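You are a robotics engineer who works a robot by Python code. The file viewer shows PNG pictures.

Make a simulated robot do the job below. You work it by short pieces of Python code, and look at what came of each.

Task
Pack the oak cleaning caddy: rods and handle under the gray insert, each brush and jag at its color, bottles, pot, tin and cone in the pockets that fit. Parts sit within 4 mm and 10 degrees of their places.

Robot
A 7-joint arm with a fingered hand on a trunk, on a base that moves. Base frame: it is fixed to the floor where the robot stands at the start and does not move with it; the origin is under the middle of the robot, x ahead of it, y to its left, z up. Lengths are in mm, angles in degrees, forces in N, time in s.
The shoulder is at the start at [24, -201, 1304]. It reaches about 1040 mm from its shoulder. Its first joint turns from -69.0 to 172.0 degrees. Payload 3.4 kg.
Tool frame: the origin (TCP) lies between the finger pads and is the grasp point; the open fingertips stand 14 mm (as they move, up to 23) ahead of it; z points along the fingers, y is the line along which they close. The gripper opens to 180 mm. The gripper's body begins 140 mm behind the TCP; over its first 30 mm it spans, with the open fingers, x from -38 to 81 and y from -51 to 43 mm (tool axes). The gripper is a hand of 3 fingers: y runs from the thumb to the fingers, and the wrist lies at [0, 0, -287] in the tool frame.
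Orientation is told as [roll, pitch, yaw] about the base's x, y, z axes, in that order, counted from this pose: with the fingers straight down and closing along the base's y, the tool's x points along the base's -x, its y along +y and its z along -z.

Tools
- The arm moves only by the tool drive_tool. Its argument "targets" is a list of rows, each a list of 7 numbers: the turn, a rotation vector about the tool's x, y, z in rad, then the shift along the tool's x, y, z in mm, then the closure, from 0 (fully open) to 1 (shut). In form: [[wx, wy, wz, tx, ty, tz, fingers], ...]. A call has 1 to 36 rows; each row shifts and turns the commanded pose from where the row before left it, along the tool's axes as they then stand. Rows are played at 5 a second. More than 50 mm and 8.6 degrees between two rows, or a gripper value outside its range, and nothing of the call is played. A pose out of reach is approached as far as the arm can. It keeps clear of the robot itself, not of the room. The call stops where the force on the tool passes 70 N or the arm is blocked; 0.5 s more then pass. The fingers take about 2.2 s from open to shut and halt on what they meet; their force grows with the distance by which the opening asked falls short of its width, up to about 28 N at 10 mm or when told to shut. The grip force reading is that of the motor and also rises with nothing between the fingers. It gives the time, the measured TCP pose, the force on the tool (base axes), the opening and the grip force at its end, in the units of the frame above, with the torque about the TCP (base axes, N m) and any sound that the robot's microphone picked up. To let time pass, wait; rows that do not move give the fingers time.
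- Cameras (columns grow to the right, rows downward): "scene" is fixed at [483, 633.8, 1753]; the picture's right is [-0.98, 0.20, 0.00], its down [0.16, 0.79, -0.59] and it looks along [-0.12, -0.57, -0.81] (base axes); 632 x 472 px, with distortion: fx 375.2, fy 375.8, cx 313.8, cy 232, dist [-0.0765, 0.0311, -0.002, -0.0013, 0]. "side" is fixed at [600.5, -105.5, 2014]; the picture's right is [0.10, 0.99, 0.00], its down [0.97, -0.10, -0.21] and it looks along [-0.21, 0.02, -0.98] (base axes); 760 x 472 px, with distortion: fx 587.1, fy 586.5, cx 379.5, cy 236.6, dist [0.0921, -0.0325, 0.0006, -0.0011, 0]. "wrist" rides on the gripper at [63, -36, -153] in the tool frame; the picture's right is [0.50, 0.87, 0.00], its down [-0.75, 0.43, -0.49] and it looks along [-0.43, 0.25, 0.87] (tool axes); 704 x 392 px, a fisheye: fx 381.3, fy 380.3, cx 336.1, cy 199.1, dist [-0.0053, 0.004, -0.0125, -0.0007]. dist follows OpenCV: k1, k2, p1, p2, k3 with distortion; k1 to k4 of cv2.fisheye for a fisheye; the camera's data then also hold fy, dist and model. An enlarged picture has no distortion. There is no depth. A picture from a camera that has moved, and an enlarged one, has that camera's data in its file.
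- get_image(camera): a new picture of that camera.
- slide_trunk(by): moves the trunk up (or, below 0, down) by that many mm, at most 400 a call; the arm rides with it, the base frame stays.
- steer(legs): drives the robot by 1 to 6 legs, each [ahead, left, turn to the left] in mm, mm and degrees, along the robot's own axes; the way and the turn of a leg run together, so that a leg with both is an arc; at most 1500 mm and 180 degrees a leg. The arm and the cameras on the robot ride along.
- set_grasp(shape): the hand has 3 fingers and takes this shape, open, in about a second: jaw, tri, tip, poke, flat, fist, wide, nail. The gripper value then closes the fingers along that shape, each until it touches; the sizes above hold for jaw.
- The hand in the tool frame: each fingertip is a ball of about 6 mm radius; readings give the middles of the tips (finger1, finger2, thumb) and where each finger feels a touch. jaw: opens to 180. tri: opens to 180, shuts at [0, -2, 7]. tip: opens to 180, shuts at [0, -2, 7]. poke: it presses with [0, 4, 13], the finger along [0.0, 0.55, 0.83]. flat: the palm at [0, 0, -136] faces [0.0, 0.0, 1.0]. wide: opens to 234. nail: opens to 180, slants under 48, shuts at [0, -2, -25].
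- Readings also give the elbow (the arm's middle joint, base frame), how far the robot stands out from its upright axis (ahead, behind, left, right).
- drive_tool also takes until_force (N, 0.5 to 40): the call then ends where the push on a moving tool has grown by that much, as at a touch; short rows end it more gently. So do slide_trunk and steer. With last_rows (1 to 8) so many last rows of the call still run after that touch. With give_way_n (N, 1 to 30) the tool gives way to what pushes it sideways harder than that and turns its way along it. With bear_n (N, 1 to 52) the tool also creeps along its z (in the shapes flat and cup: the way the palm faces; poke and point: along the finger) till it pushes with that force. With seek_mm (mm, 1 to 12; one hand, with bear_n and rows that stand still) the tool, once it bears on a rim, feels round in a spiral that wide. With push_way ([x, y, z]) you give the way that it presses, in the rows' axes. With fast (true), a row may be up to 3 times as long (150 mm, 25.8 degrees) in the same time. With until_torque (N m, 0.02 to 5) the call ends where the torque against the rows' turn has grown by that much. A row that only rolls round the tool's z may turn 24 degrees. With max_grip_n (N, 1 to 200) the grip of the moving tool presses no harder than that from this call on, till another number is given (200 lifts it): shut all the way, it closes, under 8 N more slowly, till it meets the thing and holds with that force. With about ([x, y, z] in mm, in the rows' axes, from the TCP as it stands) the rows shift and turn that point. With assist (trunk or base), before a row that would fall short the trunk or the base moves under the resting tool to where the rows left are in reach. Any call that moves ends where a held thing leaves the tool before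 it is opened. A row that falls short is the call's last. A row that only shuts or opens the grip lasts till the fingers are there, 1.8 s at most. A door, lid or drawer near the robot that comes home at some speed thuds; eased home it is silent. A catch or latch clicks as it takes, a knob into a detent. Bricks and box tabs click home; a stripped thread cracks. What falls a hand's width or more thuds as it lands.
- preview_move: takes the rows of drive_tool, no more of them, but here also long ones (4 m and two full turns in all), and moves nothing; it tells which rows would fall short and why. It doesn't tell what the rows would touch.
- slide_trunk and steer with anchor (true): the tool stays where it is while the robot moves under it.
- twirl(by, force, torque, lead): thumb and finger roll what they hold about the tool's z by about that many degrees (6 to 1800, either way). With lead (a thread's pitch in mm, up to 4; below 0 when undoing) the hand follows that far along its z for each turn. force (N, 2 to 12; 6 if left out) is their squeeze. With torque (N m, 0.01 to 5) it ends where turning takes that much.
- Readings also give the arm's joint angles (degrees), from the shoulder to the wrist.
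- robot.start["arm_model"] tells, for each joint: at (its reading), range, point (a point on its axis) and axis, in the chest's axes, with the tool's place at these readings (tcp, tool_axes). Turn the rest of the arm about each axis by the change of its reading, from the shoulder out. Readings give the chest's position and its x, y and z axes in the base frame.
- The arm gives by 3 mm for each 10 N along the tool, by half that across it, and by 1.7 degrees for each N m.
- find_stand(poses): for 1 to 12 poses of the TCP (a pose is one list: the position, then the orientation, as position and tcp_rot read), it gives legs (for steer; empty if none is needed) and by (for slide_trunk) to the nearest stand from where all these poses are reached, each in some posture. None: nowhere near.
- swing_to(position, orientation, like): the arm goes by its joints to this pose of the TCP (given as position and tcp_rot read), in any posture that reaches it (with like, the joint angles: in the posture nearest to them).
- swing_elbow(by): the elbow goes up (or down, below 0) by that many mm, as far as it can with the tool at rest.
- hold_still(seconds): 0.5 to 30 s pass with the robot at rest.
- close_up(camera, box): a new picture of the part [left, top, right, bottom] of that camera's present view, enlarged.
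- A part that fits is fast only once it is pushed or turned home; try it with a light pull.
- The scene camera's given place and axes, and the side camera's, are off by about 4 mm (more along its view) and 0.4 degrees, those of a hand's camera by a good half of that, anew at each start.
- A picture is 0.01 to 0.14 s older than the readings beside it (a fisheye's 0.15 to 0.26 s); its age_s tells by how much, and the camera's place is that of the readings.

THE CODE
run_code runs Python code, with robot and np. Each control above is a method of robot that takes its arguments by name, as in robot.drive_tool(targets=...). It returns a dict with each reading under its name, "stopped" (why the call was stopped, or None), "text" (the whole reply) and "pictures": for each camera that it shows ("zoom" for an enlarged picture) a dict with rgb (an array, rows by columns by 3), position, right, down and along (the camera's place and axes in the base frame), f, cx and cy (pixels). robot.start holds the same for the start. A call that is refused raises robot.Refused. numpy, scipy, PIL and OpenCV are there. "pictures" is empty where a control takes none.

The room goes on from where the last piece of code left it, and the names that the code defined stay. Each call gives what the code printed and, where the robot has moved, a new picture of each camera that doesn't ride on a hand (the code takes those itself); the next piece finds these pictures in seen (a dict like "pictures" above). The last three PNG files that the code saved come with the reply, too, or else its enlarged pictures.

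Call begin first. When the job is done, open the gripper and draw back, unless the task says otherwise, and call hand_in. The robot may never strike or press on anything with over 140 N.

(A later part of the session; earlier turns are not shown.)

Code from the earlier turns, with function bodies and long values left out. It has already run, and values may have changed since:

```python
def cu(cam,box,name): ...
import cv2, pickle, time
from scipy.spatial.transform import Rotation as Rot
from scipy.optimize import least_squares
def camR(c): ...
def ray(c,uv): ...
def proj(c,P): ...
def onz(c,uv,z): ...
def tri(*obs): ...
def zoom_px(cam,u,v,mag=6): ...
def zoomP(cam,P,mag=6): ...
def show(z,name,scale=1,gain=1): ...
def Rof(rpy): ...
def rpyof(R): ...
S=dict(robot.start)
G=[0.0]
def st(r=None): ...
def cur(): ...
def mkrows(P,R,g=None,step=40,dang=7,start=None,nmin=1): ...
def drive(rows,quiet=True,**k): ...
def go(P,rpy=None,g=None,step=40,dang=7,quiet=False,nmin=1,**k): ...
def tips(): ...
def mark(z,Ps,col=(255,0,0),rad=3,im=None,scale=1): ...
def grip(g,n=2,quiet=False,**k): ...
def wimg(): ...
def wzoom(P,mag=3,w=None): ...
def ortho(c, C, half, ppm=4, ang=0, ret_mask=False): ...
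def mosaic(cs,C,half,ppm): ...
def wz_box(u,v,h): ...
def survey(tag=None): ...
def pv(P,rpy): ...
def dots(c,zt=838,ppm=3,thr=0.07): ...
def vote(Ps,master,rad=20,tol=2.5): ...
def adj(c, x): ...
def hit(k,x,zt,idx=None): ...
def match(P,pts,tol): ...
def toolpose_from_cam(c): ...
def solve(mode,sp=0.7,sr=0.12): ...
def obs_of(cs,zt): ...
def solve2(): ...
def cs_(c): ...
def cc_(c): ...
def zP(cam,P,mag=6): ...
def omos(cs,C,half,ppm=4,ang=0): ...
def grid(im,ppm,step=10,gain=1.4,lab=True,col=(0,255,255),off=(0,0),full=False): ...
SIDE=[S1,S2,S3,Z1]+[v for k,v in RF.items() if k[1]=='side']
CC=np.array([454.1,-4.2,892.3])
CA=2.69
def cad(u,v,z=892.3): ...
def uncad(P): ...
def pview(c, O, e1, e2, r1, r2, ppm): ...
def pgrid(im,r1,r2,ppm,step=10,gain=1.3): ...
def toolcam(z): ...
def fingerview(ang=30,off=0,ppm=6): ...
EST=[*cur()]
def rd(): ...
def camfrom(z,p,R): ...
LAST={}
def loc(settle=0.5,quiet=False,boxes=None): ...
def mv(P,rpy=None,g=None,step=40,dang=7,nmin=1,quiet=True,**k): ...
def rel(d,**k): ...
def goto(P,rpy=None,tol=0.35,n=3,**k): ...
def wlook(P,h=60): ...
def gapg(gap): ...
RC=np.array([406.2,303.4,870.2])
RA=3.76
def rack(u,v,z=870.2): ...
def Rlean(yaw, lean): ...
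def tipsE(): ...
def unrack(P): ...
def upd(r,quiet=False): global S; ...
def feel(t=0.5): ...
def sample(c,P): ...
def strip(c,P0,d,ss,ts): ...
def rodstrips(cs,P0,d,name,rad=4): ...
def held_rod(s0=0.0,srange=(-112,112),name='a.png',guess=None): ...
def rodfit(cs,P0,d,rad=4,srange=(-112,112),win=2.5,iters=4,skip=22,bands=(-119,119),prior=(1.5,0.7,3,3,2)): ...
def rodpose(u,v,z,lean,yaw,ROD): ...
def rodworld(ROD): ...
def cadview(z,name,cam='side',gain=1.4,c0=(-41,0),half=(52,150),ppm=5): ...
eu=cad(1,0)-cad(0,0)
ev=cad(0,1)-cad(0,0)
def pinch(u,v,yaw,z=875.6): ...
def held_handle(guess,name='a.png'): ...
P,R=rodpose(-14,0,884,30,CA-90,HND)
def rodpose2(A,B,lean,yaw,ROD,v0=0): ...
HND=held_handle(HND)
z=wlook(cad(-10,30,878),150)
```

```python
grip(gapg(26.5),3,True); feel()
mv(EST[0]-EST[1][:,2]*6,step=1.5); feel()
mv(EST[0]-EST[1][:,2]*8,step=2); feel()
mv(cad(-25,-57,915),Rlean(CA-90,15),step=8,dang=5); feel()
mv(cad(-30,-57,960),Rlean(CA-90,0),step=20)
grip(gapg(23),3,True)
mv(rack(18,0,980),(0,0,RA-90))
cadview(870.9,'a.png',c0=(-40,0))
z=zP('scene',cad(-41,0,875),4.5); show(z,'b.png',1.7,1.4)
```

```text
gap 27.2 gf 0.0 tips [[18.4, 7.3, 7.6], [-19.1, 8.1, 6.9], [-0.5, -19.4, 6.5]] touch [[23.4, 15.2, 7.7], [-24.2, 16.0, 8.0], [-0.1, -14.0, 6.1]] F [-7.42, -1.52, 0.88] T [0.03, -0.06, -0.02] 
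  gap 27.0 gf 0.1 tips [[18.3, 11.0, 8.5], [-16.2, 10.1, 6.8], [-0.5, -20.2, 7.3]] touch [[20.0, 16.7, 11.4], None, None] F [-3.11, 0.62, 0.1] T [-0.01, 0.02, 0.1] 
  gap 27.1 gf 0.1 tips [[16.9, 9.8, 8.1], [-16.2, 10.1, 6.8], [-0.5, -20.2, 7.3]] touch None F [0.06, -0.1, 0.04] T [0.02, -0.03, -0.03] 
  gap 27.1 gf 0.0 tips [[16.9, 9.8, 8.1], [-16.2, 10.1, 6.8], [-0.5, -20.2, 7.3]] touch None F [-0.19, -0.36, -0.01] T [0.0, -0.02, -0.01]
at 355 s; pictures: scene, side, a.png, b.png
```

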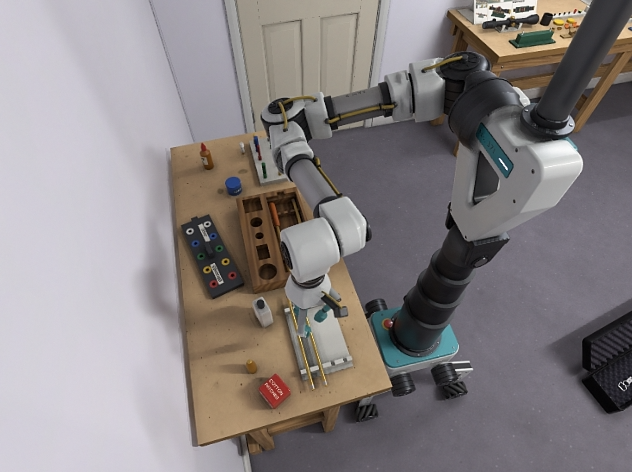

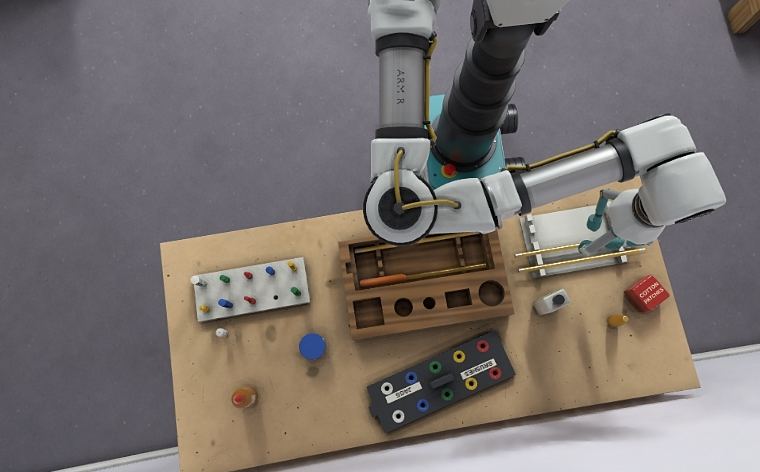

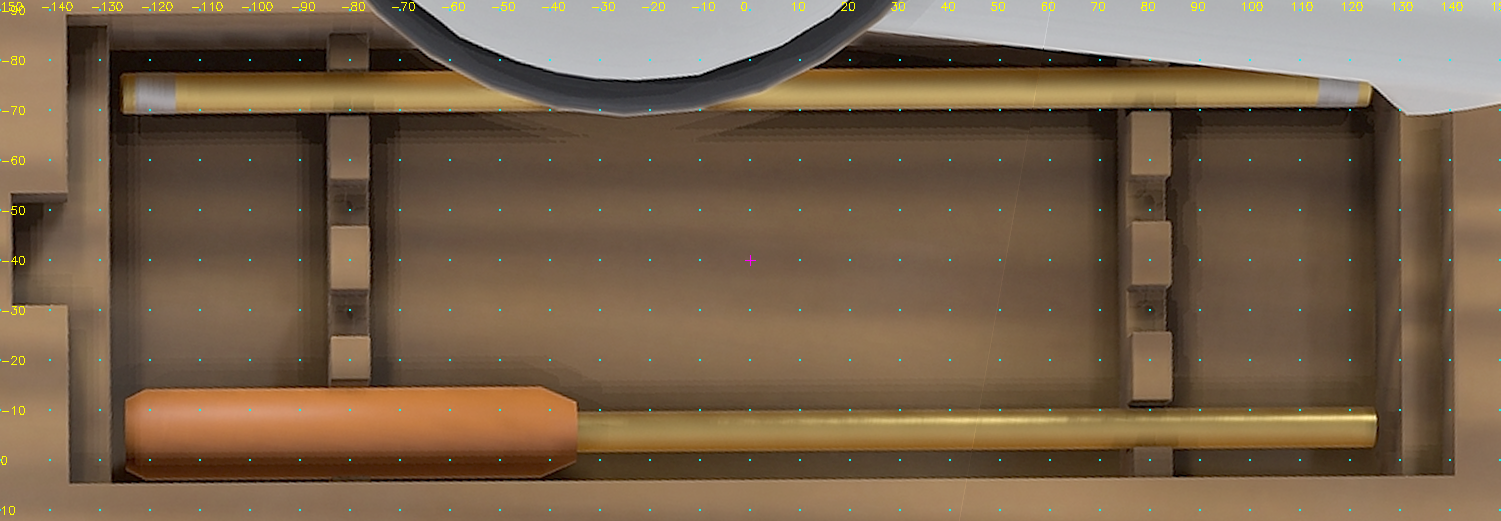

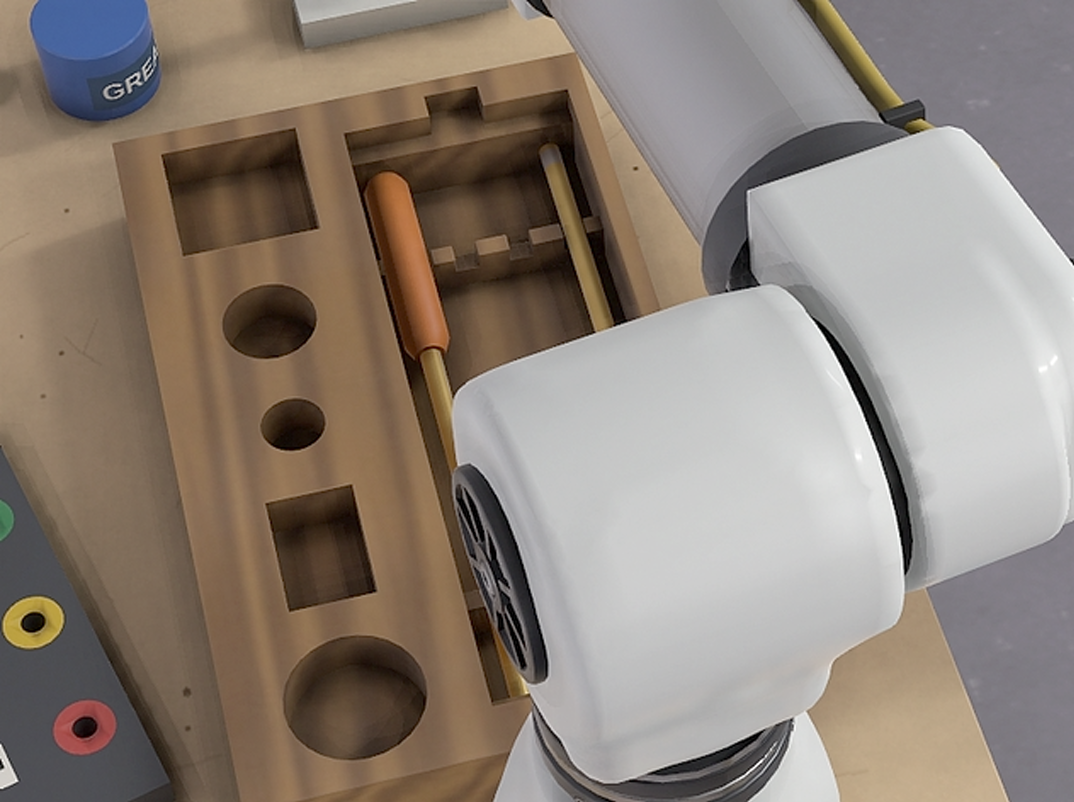

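```python
CC0=CC.copy(); CA0=CA
CADREF=omos(SIDE,CC0,(110,170),4,CA0)
def subpix(res):
    _,mx,_,(j,i)=cv2.minMaxLoc(res)
    if 0<i<res.shape[0]-1 and 0<j<res.shape[1]-1:
        di=(res[i-1,j]-res[i+1,j])/(2*(res[i-1,j]-2*mx+res[i+1,j])-1e-9); dj=(res[i,j-1]-res[i,j+1])/(2*(res[i,j-1]-2*mx+res[i,j+1])-1e-9); return i+di,j+dj,mx
    return i,j,0
def cadpose(update=True):
    global CC,CA,eu,ev
    cs=[zP('side',cad(u,v),6) for u in(-50,50) for v in(-80,80)]
    im=omos(cs,CC,(110,170),4,CA); g0=cv2.cvtColor(CADREF,cv2.COLOR_RGB2GRAY).astype(np.float32); g1=cv2.cvtColor(im,cv2.COLOR_RGB2GRAY).astype(np.float32)
    hp=lambda g:(lambda l:cv2.GaussianBlur(l,(0,0),1)-cv2.GaussianBlur(l,(0,0),5))(np.log(g+10)); g0=hp(g0);g1=hp(g1)
    feats=[(-95,-155),(-95,155),(95,-155),(95,155),(-87,-136),(-87,136),(5,-136),(5,136),(-52,-147),(-30,-147),(23,-144),(77,-144),(23,-90),(77,-90),(34,32),(66,32),(34,80),(66,80),(58,8),(58,-8),(63,-63),(63,-37),(68,102),(68,138)]
    a=[];b=[]
    for u,v in feats:
        i,j=int((u+110)*4),int((v+170)*4); n=24;mm=22
        res=cv2.matchTemplate(g1[i-n-mm:i+n+mm+1,j-n-mm:j+n+mm+1],g0[i-n:i+n+1,j-n:j+n+1],cv2.TM_CCOEFF_NORMED); ii,jj,q=subpix(res)
        if q>0.75: a.append((u,v)); b.append(((ii-mm)/4,(jj-mm)/4))
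    a=np.array(a,float);b=np.array(b)
    f=lambda x:(np.c_[x[0]-x[2]*a[:,1]/100,x[1]+x[2]*a[:,0]/100]-b).ravel()/0.2
    x=least_squares(f,np.zeros(3),loss='cauchy').x; inl=(np.abs(f(x).reshape(-1,2)).max(1)<2).sum()
    if update and inl>=4:
        CC=cad(x[0],x[1],CC[2]); CA=CA+np.degrees(x[2]/100); eu=cad(1,0)-cad(0,0); ev=cad(0,1)-cad(0,0)
    print('caddy shift',x[:2].round(2).tolist(),'turn %.2f'%np.degrees(x[2]/100),'inliers',inl,'of',len(a),'->',CC.round(2).tolist(),round(CA,2))
cadpose()
mv(rack(18.6,0,905),(0,0,RA-90)); loc()
show(grid(omos(LAST['zs'],RC,(70,150),5,RA),5,gain=1.0),'b.png')
```

```text
caddy shift [1.41, 0.01] turn 0.29 inliers 21 of 22 -> [455.51, -4.13, 893.2] 2.98
loc [424.73, 307.08, 907.76] [0.07, 0.3, -86.44] dots 25 rms 0.07 corr [0.51, -0.79, -0.25]
at 357 s; pictures: scene, side, b.png
```

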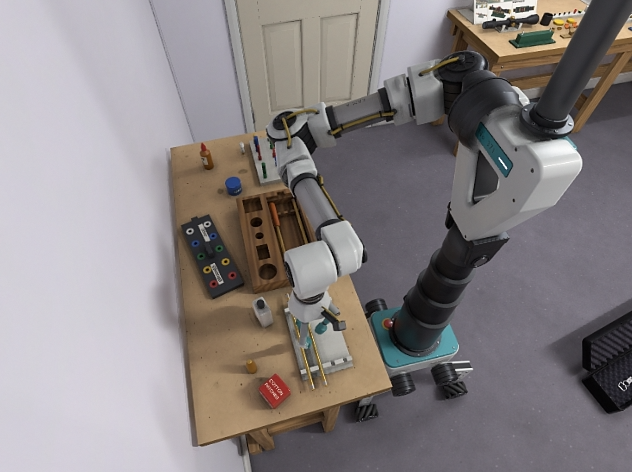

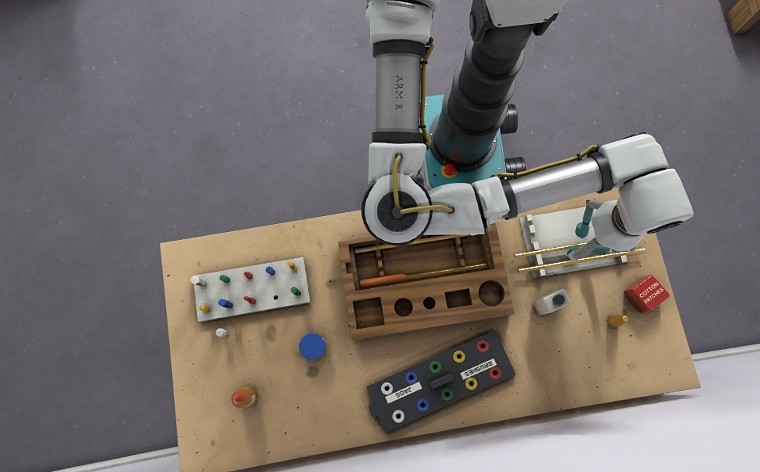

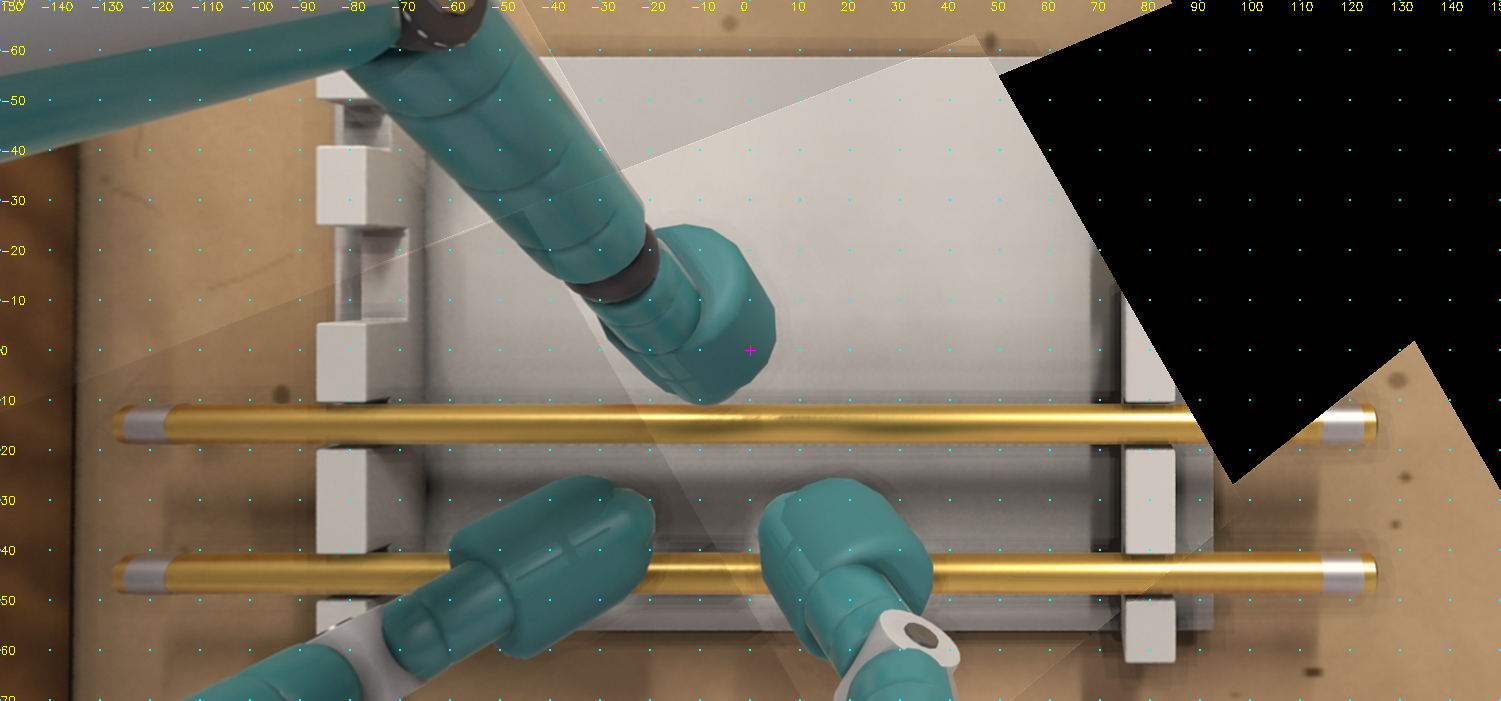

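```python
pinch(15,0,-90,z=875.5)
for i in range(3):
    rel((0,0,1.7)); feel(1); 
p,_=loc(0,True); print(unrack(p))
z=wlook(rack(15,0,869.8),190); show(mark(z,[rack(15,v,869.8) for v in (-125,-80,-60,-40,0,40,80,125)]),'a.png',1.0)
```

```text
at [424.44, 304.01, 875.89] [0.16, -0.04, -85.89] err 0.74 mm 0.39 deg tries 4
  rack frame [ 18.2  -0.6 875.9]
  gap 14.0 gf 4.5 tips [[6.6, 5.4, 4.9], [-7.6, 5.2, 4.9], [0.4, -12.1, 5.7]] touch [[7.1, 0.7, 5.7], [-7.2, -0.1, 6.1], [0.5, -7.3, 5.8]] F [0.29, -0.08, 0.51] T [0.01, -0.02, 0.01] 
  gap 13.3 gf 7.7 tips [[5.4, 3.2, 4.7], [-6.3, 3.7, 5.8], [0.4, -12.1, 5.7]] touch [[6.0, -0.1, 5.3], [-5.6, -0.1, 6.2], [0.3, -8.4, 6.1]] F [0.26, 0.36, 0.28] T [0.0, 0.02, 0.03] 
  gap 13.4 gf 7.7 tips [[7.1, 3.7, 5.1], [-6.3, 3.7, 5.8], [0.6, -12.5, 6.9]] touch [[6.7, -0.8, 6.4], [-6.5, -0.4, 6.0], [0.5, -8.2, 5.3]] F [-0.07, -0.02, -1.45] T [-0.03, 0.0, 0.0] 
  gap 14.2 gf 8.2 tips [[7.1, 3.7, 5.1], [-6.3, 3.7, 5.8], [-0.4, -12.3, 6.8]] touch [[6.9, 0.0, 6.0], [-6.5, 0.1, 6.2], [0.0, -8.3, 6.0]] F [-0.08, -0.07, -0.93] T [-0.02, 0.0, -0.01] 
  gap 14.2 gf 7.7 tips [[7.1, 3.7, 5.1], [-6.3, 3.7, 5.8], [-0.4, -12.3, 6.8]] touch [[7.0, 0.2, 6.0], [-5.4, 0.1, 6.0], [0.4, -7.9, 6.3]] F [-0.11, -0.05, -0.83] T [-0.05, 0.02, 0.04] 
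[ 19.2  -0.3 880.8]
at 373 s; pictures: scene, side, a.png
```

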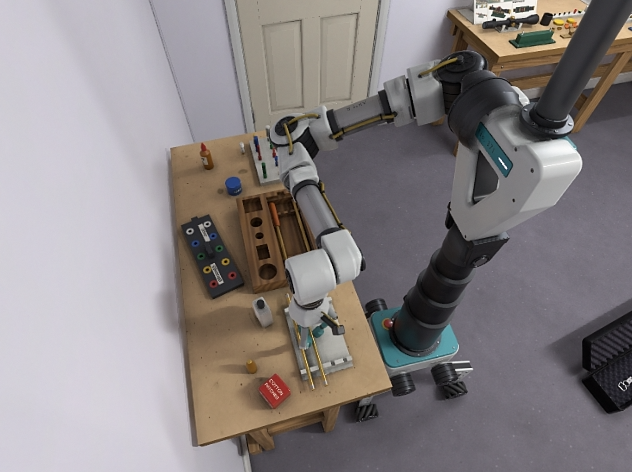

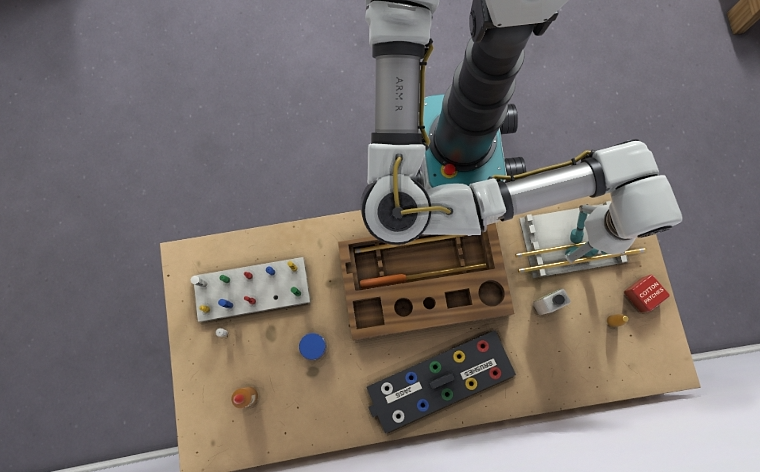

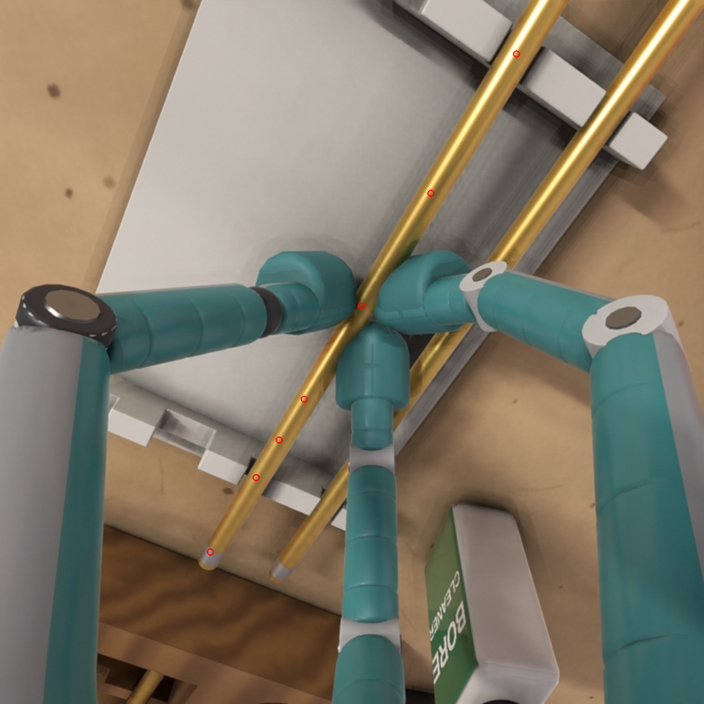

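```python
def mvs(P,rpy=None,vmax=18,amax=4,**k):
    R=EST[1] if rpy is None else (np.array(rpy) if np.ndim(rpy)==2 else Rof(rpy)); P=np.array(P,float); p0,r0=EST
    rv=Rot.from_matrix(r0.T@R).as_rotvec(); D=np.linalg.norm(P-p0); Aa=np.degrees(np.linalg.norm(rv))
    n=int(np.clip(np.ceil(max(1.57*D/vmax,1.57*Aa/amax,2)),2,36)); fr=(1-np.cos(np.linspace(0,np.pi,n+1)))/2; rows=[];r=r0
    for df in np.diff(fr):
        rows.append([float(x) for x in [*(rv*df),*(r.T@((P-p0)*df)),G[0]]]); r=r@Rot.from_rotvec(rv*df).as_matrix()
    r=drive(rows,**k); p,Rr=rd()
    EST[:]=[p,Rr] if (r['stopped'] or np.linalg.norm(p-P)>3) else [P,R]
    return r
def held_rod(guess=None,name='a.png',srange=(-112,112)):
    p,R=EST; Pt,dt=guess or (np.array([0,-4.2,6.2]),np.array([1.,0,0])); P0=p+R@Pt; d=R@dt
    cs=[z for z in LAST['zs'][2:4]]+[zP(cam,P0+d*s,6) for cam in('scene','side') for s in(-70,70)]
    P0,d=rodfit(cs,P0,d,srange=srange,bands=(-118.5,118.5),win=3.5); rodstrips(cs,P0,d,name)
    Pt=R.T@(P0-p); dt=R.T@d; print('  rod in tool',Pt.round(2).tolist(),'dir deg (y,z)',np.degrees(dt[1:]).round(2).tolist())
    return Pt,dt
mvs(EST[0]+[0,0,12],vmax=3); feel(); mvs(EST[0]+[0,0,30],vmax=8); 
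mvs(cad(-27,0,925),(0,0,CA-90)); feel(); loc(0)
ROD=held_rod(); print(rodworld(ROD))
mvs(*rodpose(-31,0,887,0,CA-90,ROD),vmax=8); feel(); loc(0)
ROD=held_rod(ROD); print(rodworld(ROD))
cadview(887,'b.png',c0=(-40,0))
```

```text
gap 14.2 gf 7.8 tips [[7.1, 3.7, 5.1], [-6.3, 3.7, 5.8], [-0.4, -12.3, 6.8]] touch [[6.4, 0.1, 6.2], [-5.7, -0.4, 6.1], [-0.2, -7.6, 6.5]] F [0.05, -0.09, -1.01] T [0.03, 0.01, -0.06] 
  gap 13.6 gf 8.3 tips [[5.4, 4.2, 5.1], [-4.6, 5.6, 5.4], [0.5, -11.4, 5.8]] touch [[3.5, 2.6, 4.8], [-2.7, 1.7, 5.5], [0.2, -7.2, 6.1]] F [-0.14, 0.29, -1.0] T [-0.01, 0.04, 0.01] 
loc [426.86, -5.34, 924.35] [0.03, 0.12, -87.19] dots 20 rms 0.05 corr [0.73, 0.41, 0.0]
  rodfit n [20, 15, 31, 43, 27, 22] of 191 bands [-0.12, 0.03, -0.4, 0.82]
  rod in tool [0.68, -3.36, 6.2] dir deg (y,z) [-0.08, 0.4]
[[-32.2, -124.0, 918.8], [-32.2, -79.0, 918.6], [-32.0, 1.0, 918.2], [-31.9, 81.0, 917.8], [-31.8, 126.0, 917.5]]
  gap 13.6 gf 8.2 tips [[5.4, 4.2, 5.1], [-4.6, 5.6, 5.4], [0.5, -11.4, 5.8]] touch [[3.2, 2.1, 5.6], [-3.4, 1.6, 4.9], [0.2, -7.0, 5.2]] F [-0.19, 0.1, -1.14] T [0.03, 0.02, 0.0] 
loc [428.56, -5.65, 892.78] [-0.01, 0.67, -87.17] dots 15 rms 0.06 corr [0.83, -0.47, 0.06]
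  rodfit n [22, 29, 31, 41, 26, 22] of 193 bands [-0.1, 0.04, -0.44, 0.85]
  rod in tool [0.76, -3.31, 6.34] dir deg (y,z) [-0.09, 0.47]
[[-30.4, -124.3, 886.0], [-30.4, -79.3, 886.2], [-30.3, 0.7, 886.5], [-30.2, 80.7, 886.7], [-30.2, 125.7, 886.9]]
at 385 s; pictures: scene, side, a.png, b.png
```

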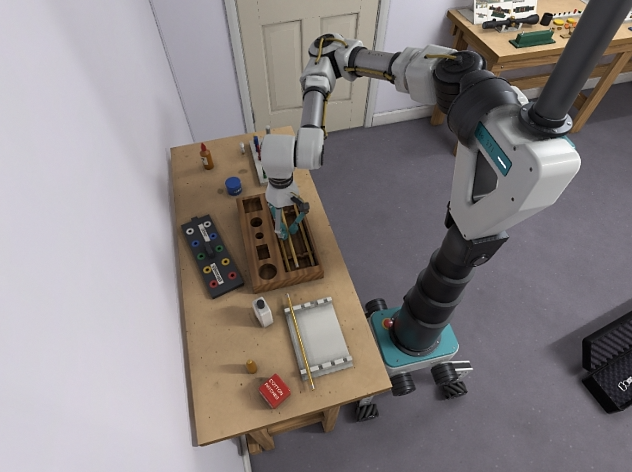

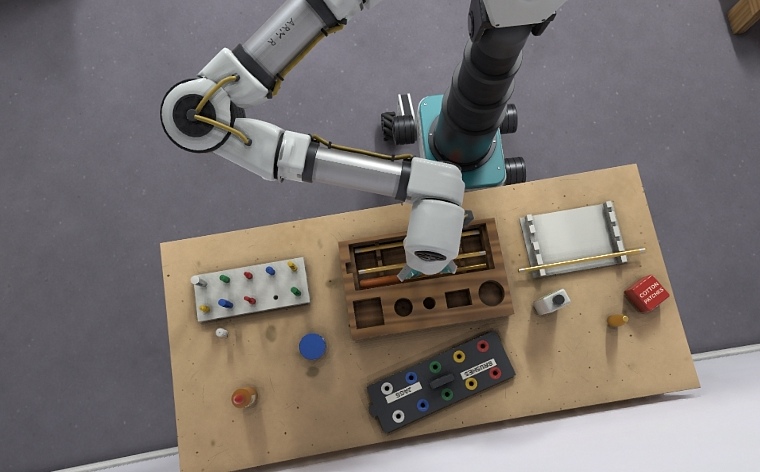

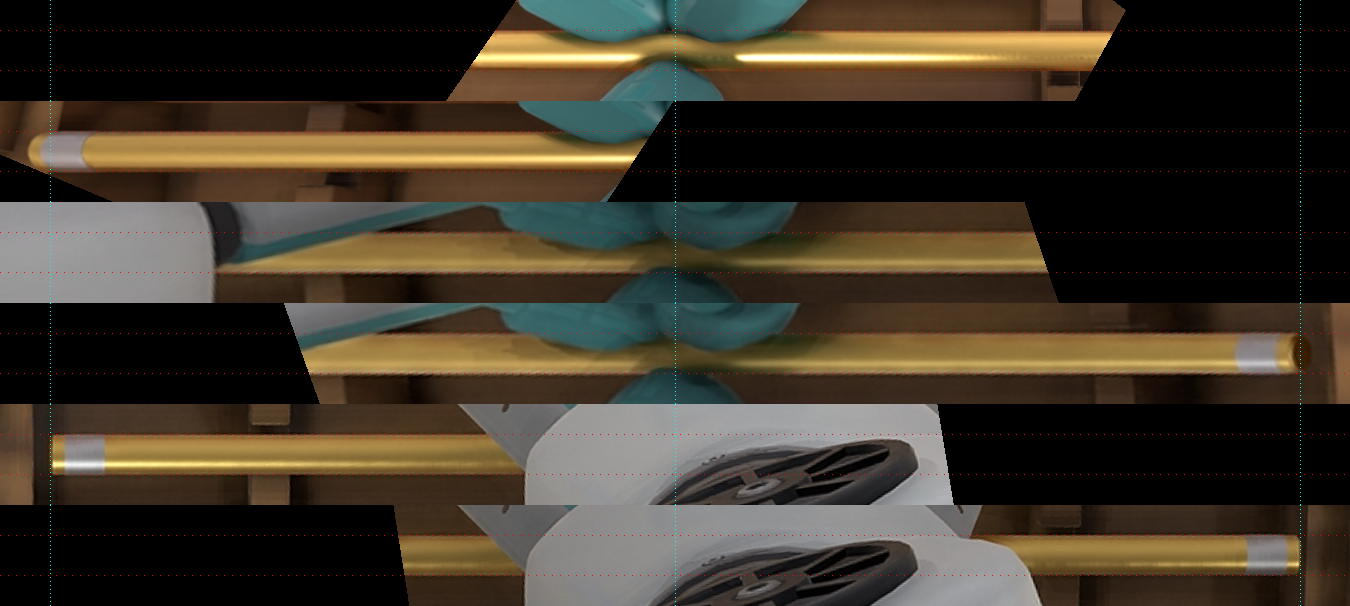

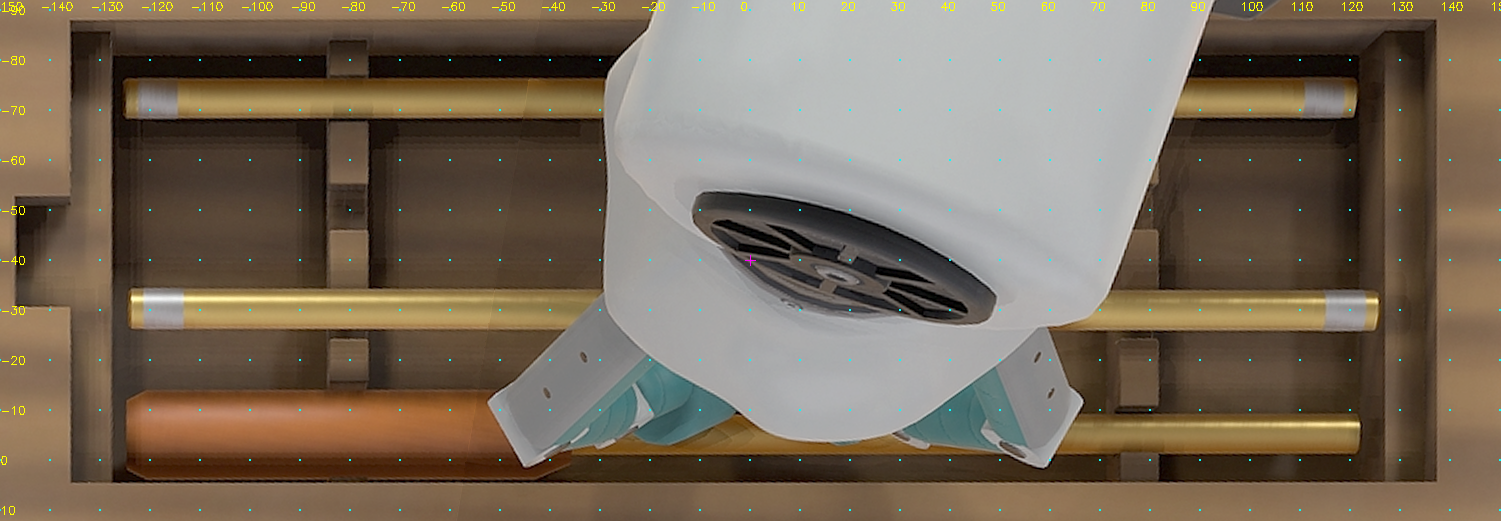

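```python
mvs(*rodpose(-31,0,879.5,0,CA-90,ROD),vmax=3); feel(); loc(0); print(rodworld(ROD))
r=mv(*rodpose(-31,0,871.5,0,CA-90,ROD),step=1,until_force=2.5); feel(); loc(0); print(rodworld(ROD))
z=wlook(cad(-31,0,872),190); show(z,'a.png',1,1.3)
```

```text
gap 13.6 gf 7.4 tips [[5.4, 4.2, 5.1], [-4.6, 5.6, 5.4], [0.5, -11.4, 5.8]] touch [[3.7, 1.4, 4.6], [-3.1, 1.7, 4.5], [-0.5, -7.1, 5.9]] F [0.56, -0.15, -0.52] T [-0.02, -0.03, 0.02] 
loc [427.98, -6.38, 886.12] [-0.2, 0.24, -87.18] dots 12 rms 0.05 corr [0.5, 0.51, -0.66]
[[-31.1, -125.0, 880.3], [-31.0, -80.0, 880.1], [-30.9, -0.0, 879.8], [-30.9, 80.0, 879.5], [-30.8, 125.0, 879.3]]
  gap 13.5 gf 8.0 tips [[5.4, 4.2, 5.1], [-4.6, 5.6, 5.4], [0.5, -11.4, 5.8]] touch [[3.3, 3.0, 5.1], [-3.3, 2.4, 5.1], [0.3, -7.7, 6.0]] F [0.71, 0.38, -1.01] T [-0.01, 0.03, 0.02] 
loc [427.32, -6.35, 878.37] [-0.17, 0.25, -87.18] dots 10 rms 0.05 corr [-0.1, -0.05, 0.31]
[[-31.7, -125.0, 872.5], [-31.7, -80.0, 872.4], [-31.6, 0.0, 872.0], [-31.5, 80.0, 871.7], [-31.4, 125.0, 871.6]]
at 390 s; pictures: scene, side, a.png
```

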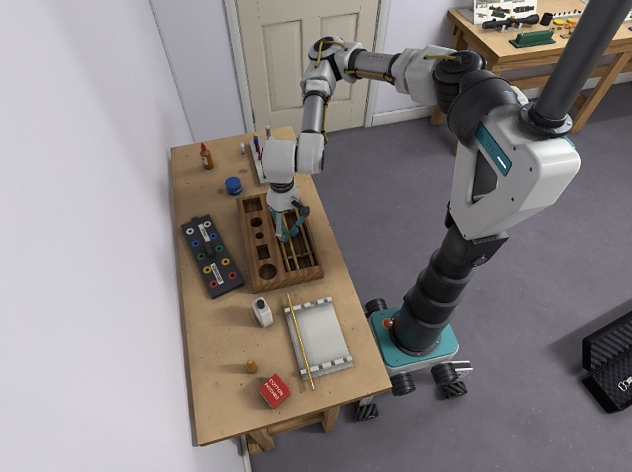

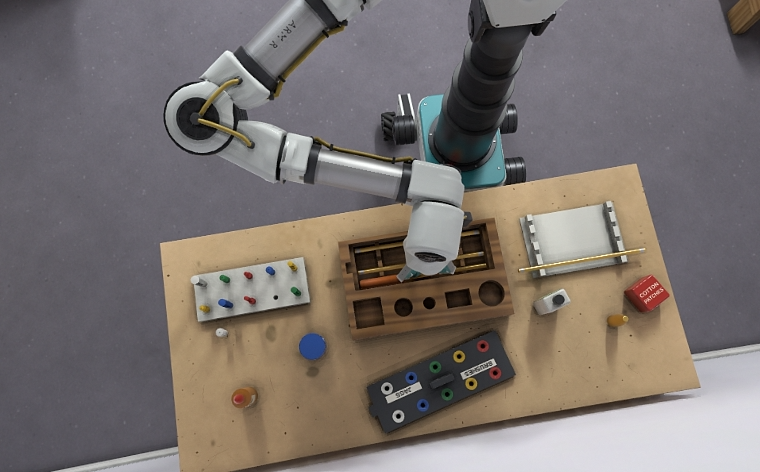

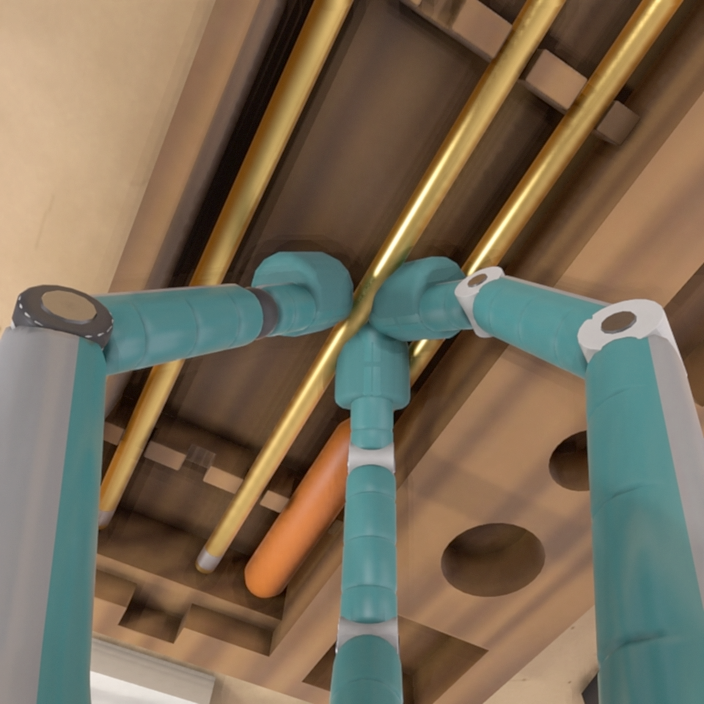

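```python
grip(gapg(18),3,True); feel()
rel((0,0,14),step=3); feel(); rel((0,0,80),step=30)
grip(gapg(23),3,True)
mv(rack(30,-100,990),(0,0,RA)); mv(rack(41.5,0,970),(0,0,RA+90))
cadpose(); cadview(870.9,'b.png',c0=(-40,0))
mv(rack(41.5,0,900),(0,0,RA+90),step=25); loc()
pinch(45,0,90,z=875.6)
for i in range(3):
    rel((0,0,1.7)); feel(1); 
p,_=loc(0,True); print(unrack(p))
z=wlook(rack(45,0,869.8),190); show(mark(z,[rack(45,v,869.8) for v in (-125,-80,-60,-40,0,40,80,125)]),'a.png',1.0)
```

```text
gap 16.3 gf 0.0 tips [[7.4, 7.1, 5.0], [-5.5, 8.0, 4.7], [0.1, -13.2, 6.3]] touch None F [0.16, 0.19, -0.1] T [-0.01, 0.03, 0.06] 
  gap 17.3 gf 0.0 tips [[13.3, 8.0, 7.7], [-13.1, 8.4, 7.1], [0.1, -14.1, 7.1]] touch None F [-0.14, -0.04, -0.64] T [0.02, 0.02, -0.02] 
caddy shift [-0.01, 0.02] turn 0.01 inliers 22 of 22 -> [455.5, -4.11, 893.2] 2.99
loc [448.31, 305.95, 899.72] [-0.0, -0.16, 93.59] dots 13 rms 0.04 corr [-0.87, 0.15, 0.36]
at [447.02, 305.81, 875.17] [0.0, 0.2, 93.66] err 1.22 mm 0.22 deg tries 4
  rack frame [ 40.9  -0.3 875.2]
  gap 14.4 gf 1.9 tips [[9.7, 5.6, 6.6], [-11.5, 4.3, 6.8], [0.2, -12.9, 6.8]] touch [[9.1, -0.5, 5.2], [-11.2, -0.7, 5.7], [0.2, -8.1, 7.2]] F [-0.06, 0.37, 0.61] T [0.0, 0.0, 0.03] 
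  gap 11.4 gf 5.5 tips [[5.5, 5.4, 6.6], [-4.9, 5.2, 5.6], [0.5, -12.0, 6.5]] touch [[3.0, 2.5, 6.0], [-3.7, 1.5, 5.1], [0.7, -8.2, 5.9]] F [0.14, -0.01, 0.22] T [0.01, 0.01, 0.03] 
  gap 11.4 gf 3.5 tips [[5.5, 5.4, 6.6], [-4.9, 4.8, 5.8], [0.5, -12.0, 6.5]] touch [[4.2, 2.8, 6.0], [-3.9, 2.2, 6.2], [0.0, -6.8, 6.0]] F [0.01, -0.05, -0.7] T [0.01, 0.0, -0.01] 
  gap 10.9 gf 1.5 tips [[4.8, 4.2, 6.0], [-6.3, 5.8, 6.0], [-0.1, -12.3, 7.0]] touch [[3.8, 2.6, 8.2], [-4.3, 1.0, 7.3], [0.1, -6.7, 8.6]] F [0.0, 0.28, -0.03] T [-0.03, 0.02, 0.03] 
  gap 11.0 gf 1.4 tips [[6.0, 4.3, 6.8], [-6.2, 4.9, 5.1], [-0.1, -12.3, 7.0]] touch [[5.6, 0.4, 7.9], [-6.3, 1.5, 8.0], [-0.2, -6.7, 8.3]] F [-0.36, 0.09, 0.32] T [-0.03, 0.01, 0.02] 
[ 41.2  -0.  880.2]
at 421 s; pictures: scene, side, b.png, a.png
```

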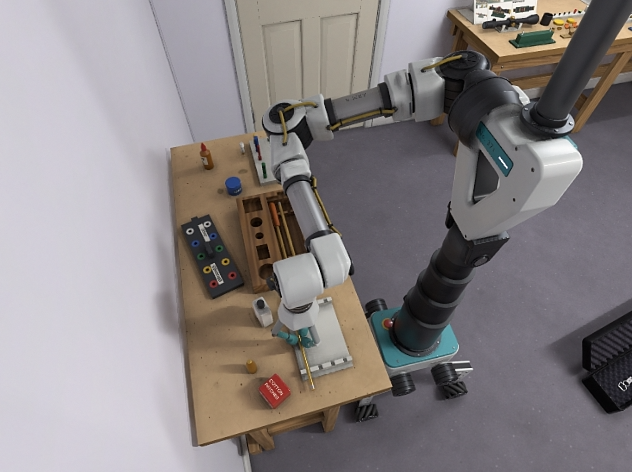

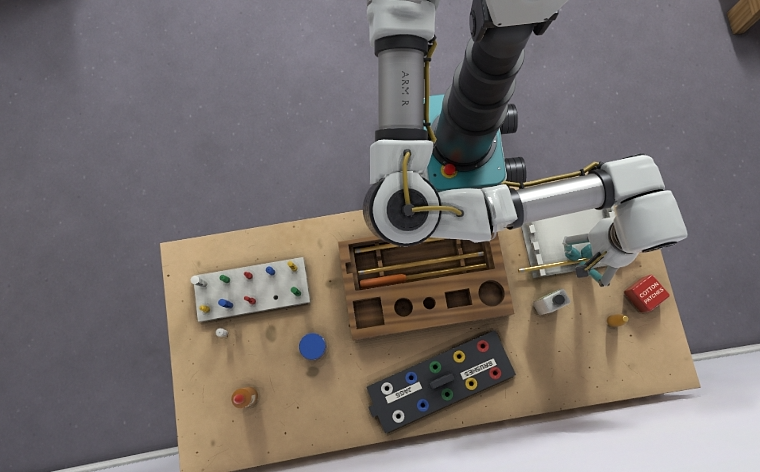

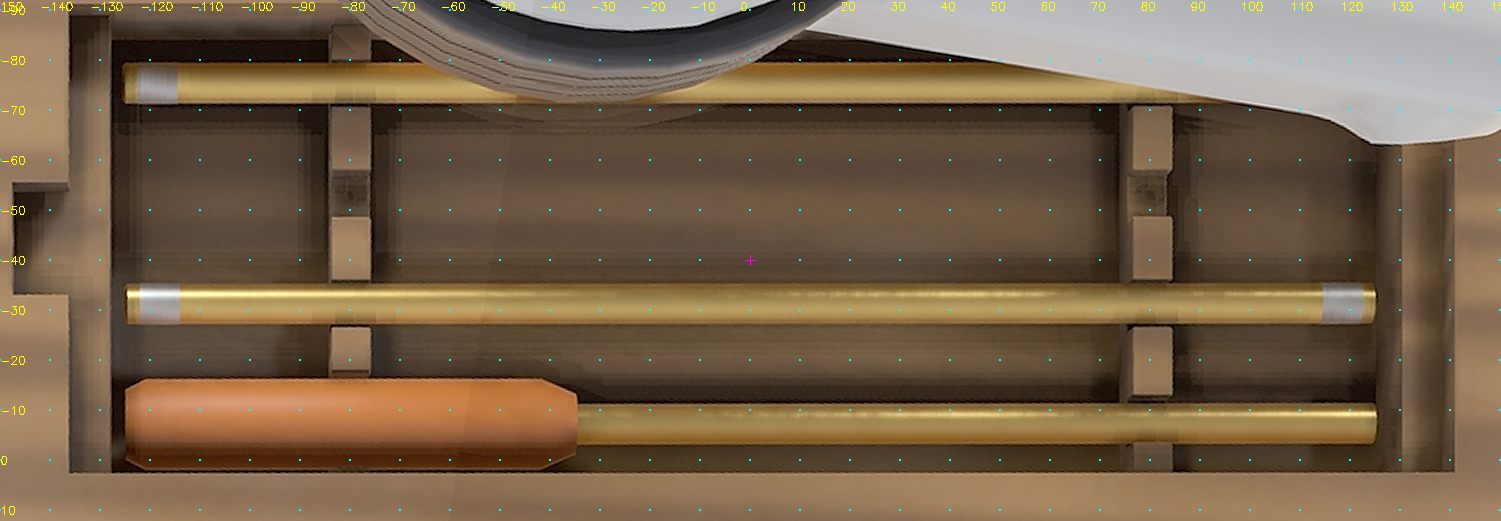

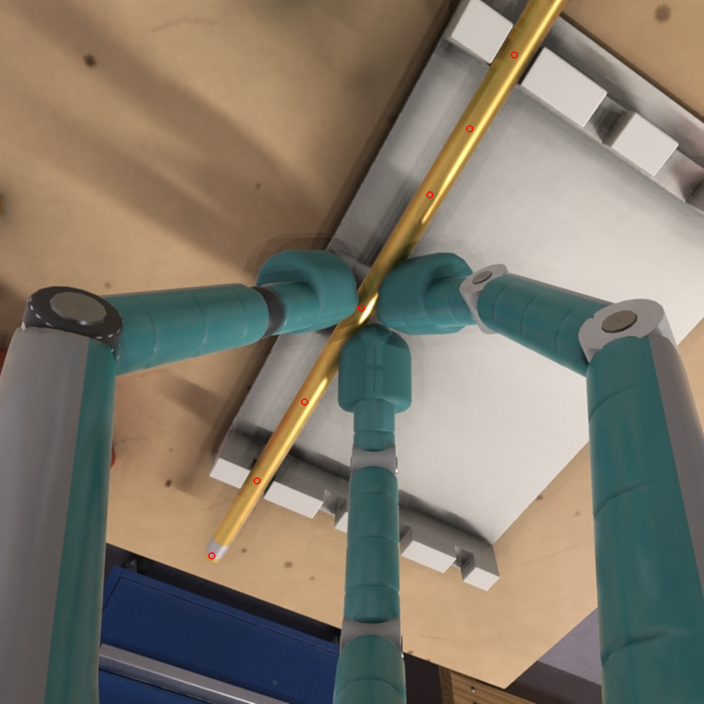

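```python
grip(gapg(22),3,True)
pinch(45,0,90,z=875.6)
grip(1.0,3,True,max_grip_n=8); feel(1)
for i in range(3):
    rel((0,0,1.7)); feel(1); 
p,_=loc(0,True); print(unrack(p))
z=wlook(rack(45,0,869.8),190); show(mark(z,[rack(45,v,869.8) for v in (-125,-80,-60,-40,0,40,80,125)]),'a.png',1.0)
```

```text
at [448.37, 305.27, 875.4] [-0.29, 0.2, 94.05] err 0.94 mm 0.46 deg tries 4
  rack frame [ 42.2  -0.9 875.4]
  gap 14.7 gf 4.5 tips [[9.3, 5.8, 6.9], [-9.8, 5.7, 6.8], [-0.3, -13.4, 6.8]] touch [[10.1, 0.9, 7.0], [-9.7, 0.6, 7.1], [0.4, -6.4, 6.9]] F [-1.36, 0.32, 0.24] T [-0.01, 0.02, 0.01] 
  gap 10.3 gf 3.5 tips [[6.5, 4.9, 5.9], [-5.7, 5.1, 6.3], [-0.2, -11.3, 7.1]] touch [[6.2, -0.5, 5.7], [-6.0, 0.1, 6.2], [0.0, -8.3, 6.5]] F [-2.59, -0.1, -0.2] T [0.0, 0.03, -0.01] 
  gap 11.9 gf 8.0 tips [[5.1, 3.7, 5.6], [-5.7, 5.1, 6.0], [0.0, -12.4, 5.4]] touch [[5.0, -0.3, 6.3], [-4.7, 0.1, 6.6], [0.0, -7.6, 6.4]] F [-2.53, 0.08, 0.0] T [0.0, -0.02, 0.02] 
  gap 11.9 gf 8.2 tips [[5.1, 3.7, 5.6], [-5.7, 5.1, 6.0], [0.0, -12.4, 5.4]] touch [[5.0, 0.3, 5.8], [-5.1, -0.3, 6.0], [-0.1, -7.7, 6.2]] F [-2.15, -0.53, -1.2] T [-0.04, 0.02, -0.01] 
  gap 11.9 gf 8.3 tips [[5.1, 3.7, 5.6], [-6.8, 3.8, 5.3], [0.0, -12.4, 5.4]] touch [[4.9, 0.7, 6.4], [-5.0, -0.5, 5.0], [0.1, -8.1, 6.3]] F [-1.81, 0.05, -1.31] T [0.01, 0.02, 0.0] 
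  gap 13.2 gf 8.0 tips [[5.6, 2.3, 6.3], [-5.5, 3.6, 5.9], [0.0, -12.4, 5.4]] touch [[4.9, -0.3, 6.4], [-5.2, -0.5, 5.9], [0.2, -9.3, 5.4]] F [-0.22, -0.07, -0.84] T [0.04, -0.01, -0.03] 
[ 41.1  -0.2 880.2]
at 439 s; pictures: scene, side, a.png
```

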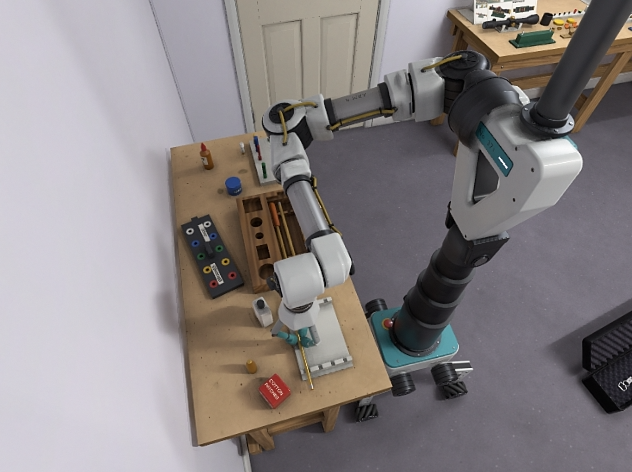

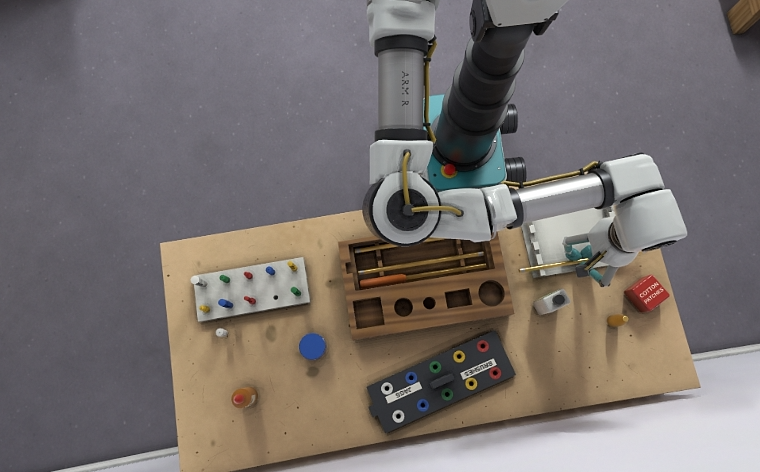

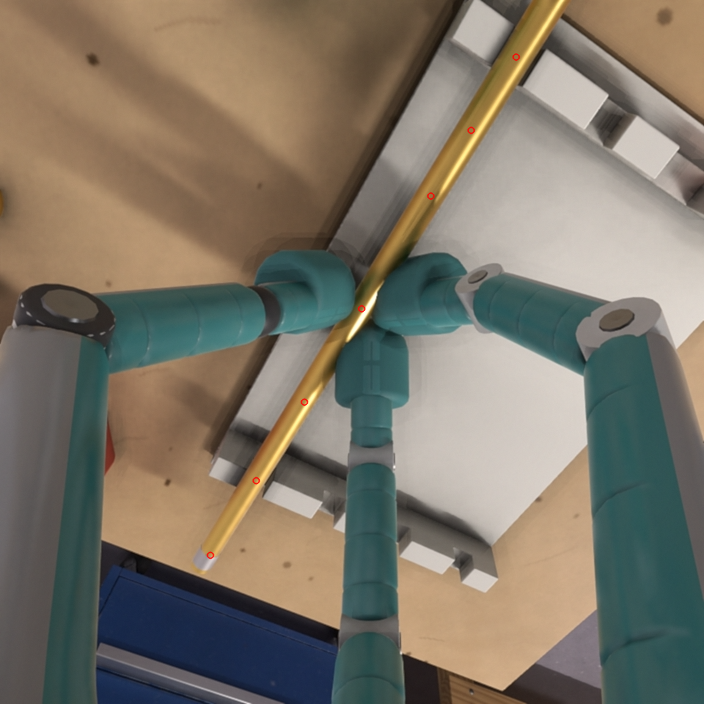

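```python
mvs(EST[0]+[0,0,12],vmax=3); feel(); mvs(rack(30,0,925),vmax=8); 
mvs(cad(-57,0,925),(0,0,CA+90)); feel(); loc(0)
ROD=held_rod(); print(rodworld(ROD))
mvs(*rodpose(-52.9,0,887,0,CA+90,ROD),vmax=8); feel(); loc(0)
ROD=held_rod(ROD); print(rodworld(ROD))
cadview(887,'b.png',c0=(-40,0))
```

```text
gap 13.2 gf 7.9 tips [[5.6, 2.3, 6.3], [-5.5, 3.6, 5.9], [0.2, -13.2, 6.2]] touch [[4.7, -0.5, 6.2], [-5.5, -0.9, 5.6], [-0.5, -8.7, 5.5]] F [-0.03, -0.09, -1.2] T [-0.01, -0.01, 0.0] 
  gap 13.2 gf 8.1 tips [[5.6, 2.3, 6.3], [-5.5, 3.6, 5.9], [-0.6, -11.8, 5.7]] touch [[4.9, -1.3, 5.8], [-5.2, -0.2, 5.7], [-0.3, -9.5, 5.9]] F [0.03, -0.11, -0.71] T [-0.02, -0.02, 0.0] 
loc [398.55, -6.77, 924.39] [0.23, -0.22, 93.09] dots 15 rms 0.05 corr [-1.12, 0.56, -0.18]
  rodfit n [22, 29, 48, 45, 28, 18] of 203 bands [-0.08, -0.29, 0.83]
  rod in tool [-0.4, -5.13, 6.18] dir deg (y,z) [0.11, 0.35]
[[-51.9, 125.7, 919.4], [-51.9, 80.7, 919.0], [-51.9, 0.8, 918.2], [-51.9, -79.2, 917.4], [-51.9, -124.2, 917.0]]
  gap 13.2 gf 8.1 tips [[5.6, 2.3, 6.3], [-5.5, 3.6, 5.9], [-0.6, -11.8, 5.7]] touch [[5.5, -0.9, 5.5], [-5.2, -1.2, 6.3], [0.6, -9.5, 6.3]] F [-0.34, 0.26, -1.41] T [-0.03, 0.0, 0.0] 
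loc [397.88, -7.36, 893.88] [0.01, 0.32, 92.57] dots 10 rms 0.05 corr [-0.31, -0.8, 0.1]
  rodfit n [23, 30, 48, 41, 28, 21] of 201 bands [-0.08, -0.32, 0.83]
  rod in tool [-0.49, -5.24, 6.13] dir deg (y,z) [0.08, 0.32]
[[-51.4, 125.2, 887.7], [-51.8, 80.2, 887.7], [-52.5, 0.2, 887.8], [-53.2, -79.8, 887.8], [-53.6, -124.8, 887.8]]
at 453 s; pictures: scene, side, a.png, b.png
```

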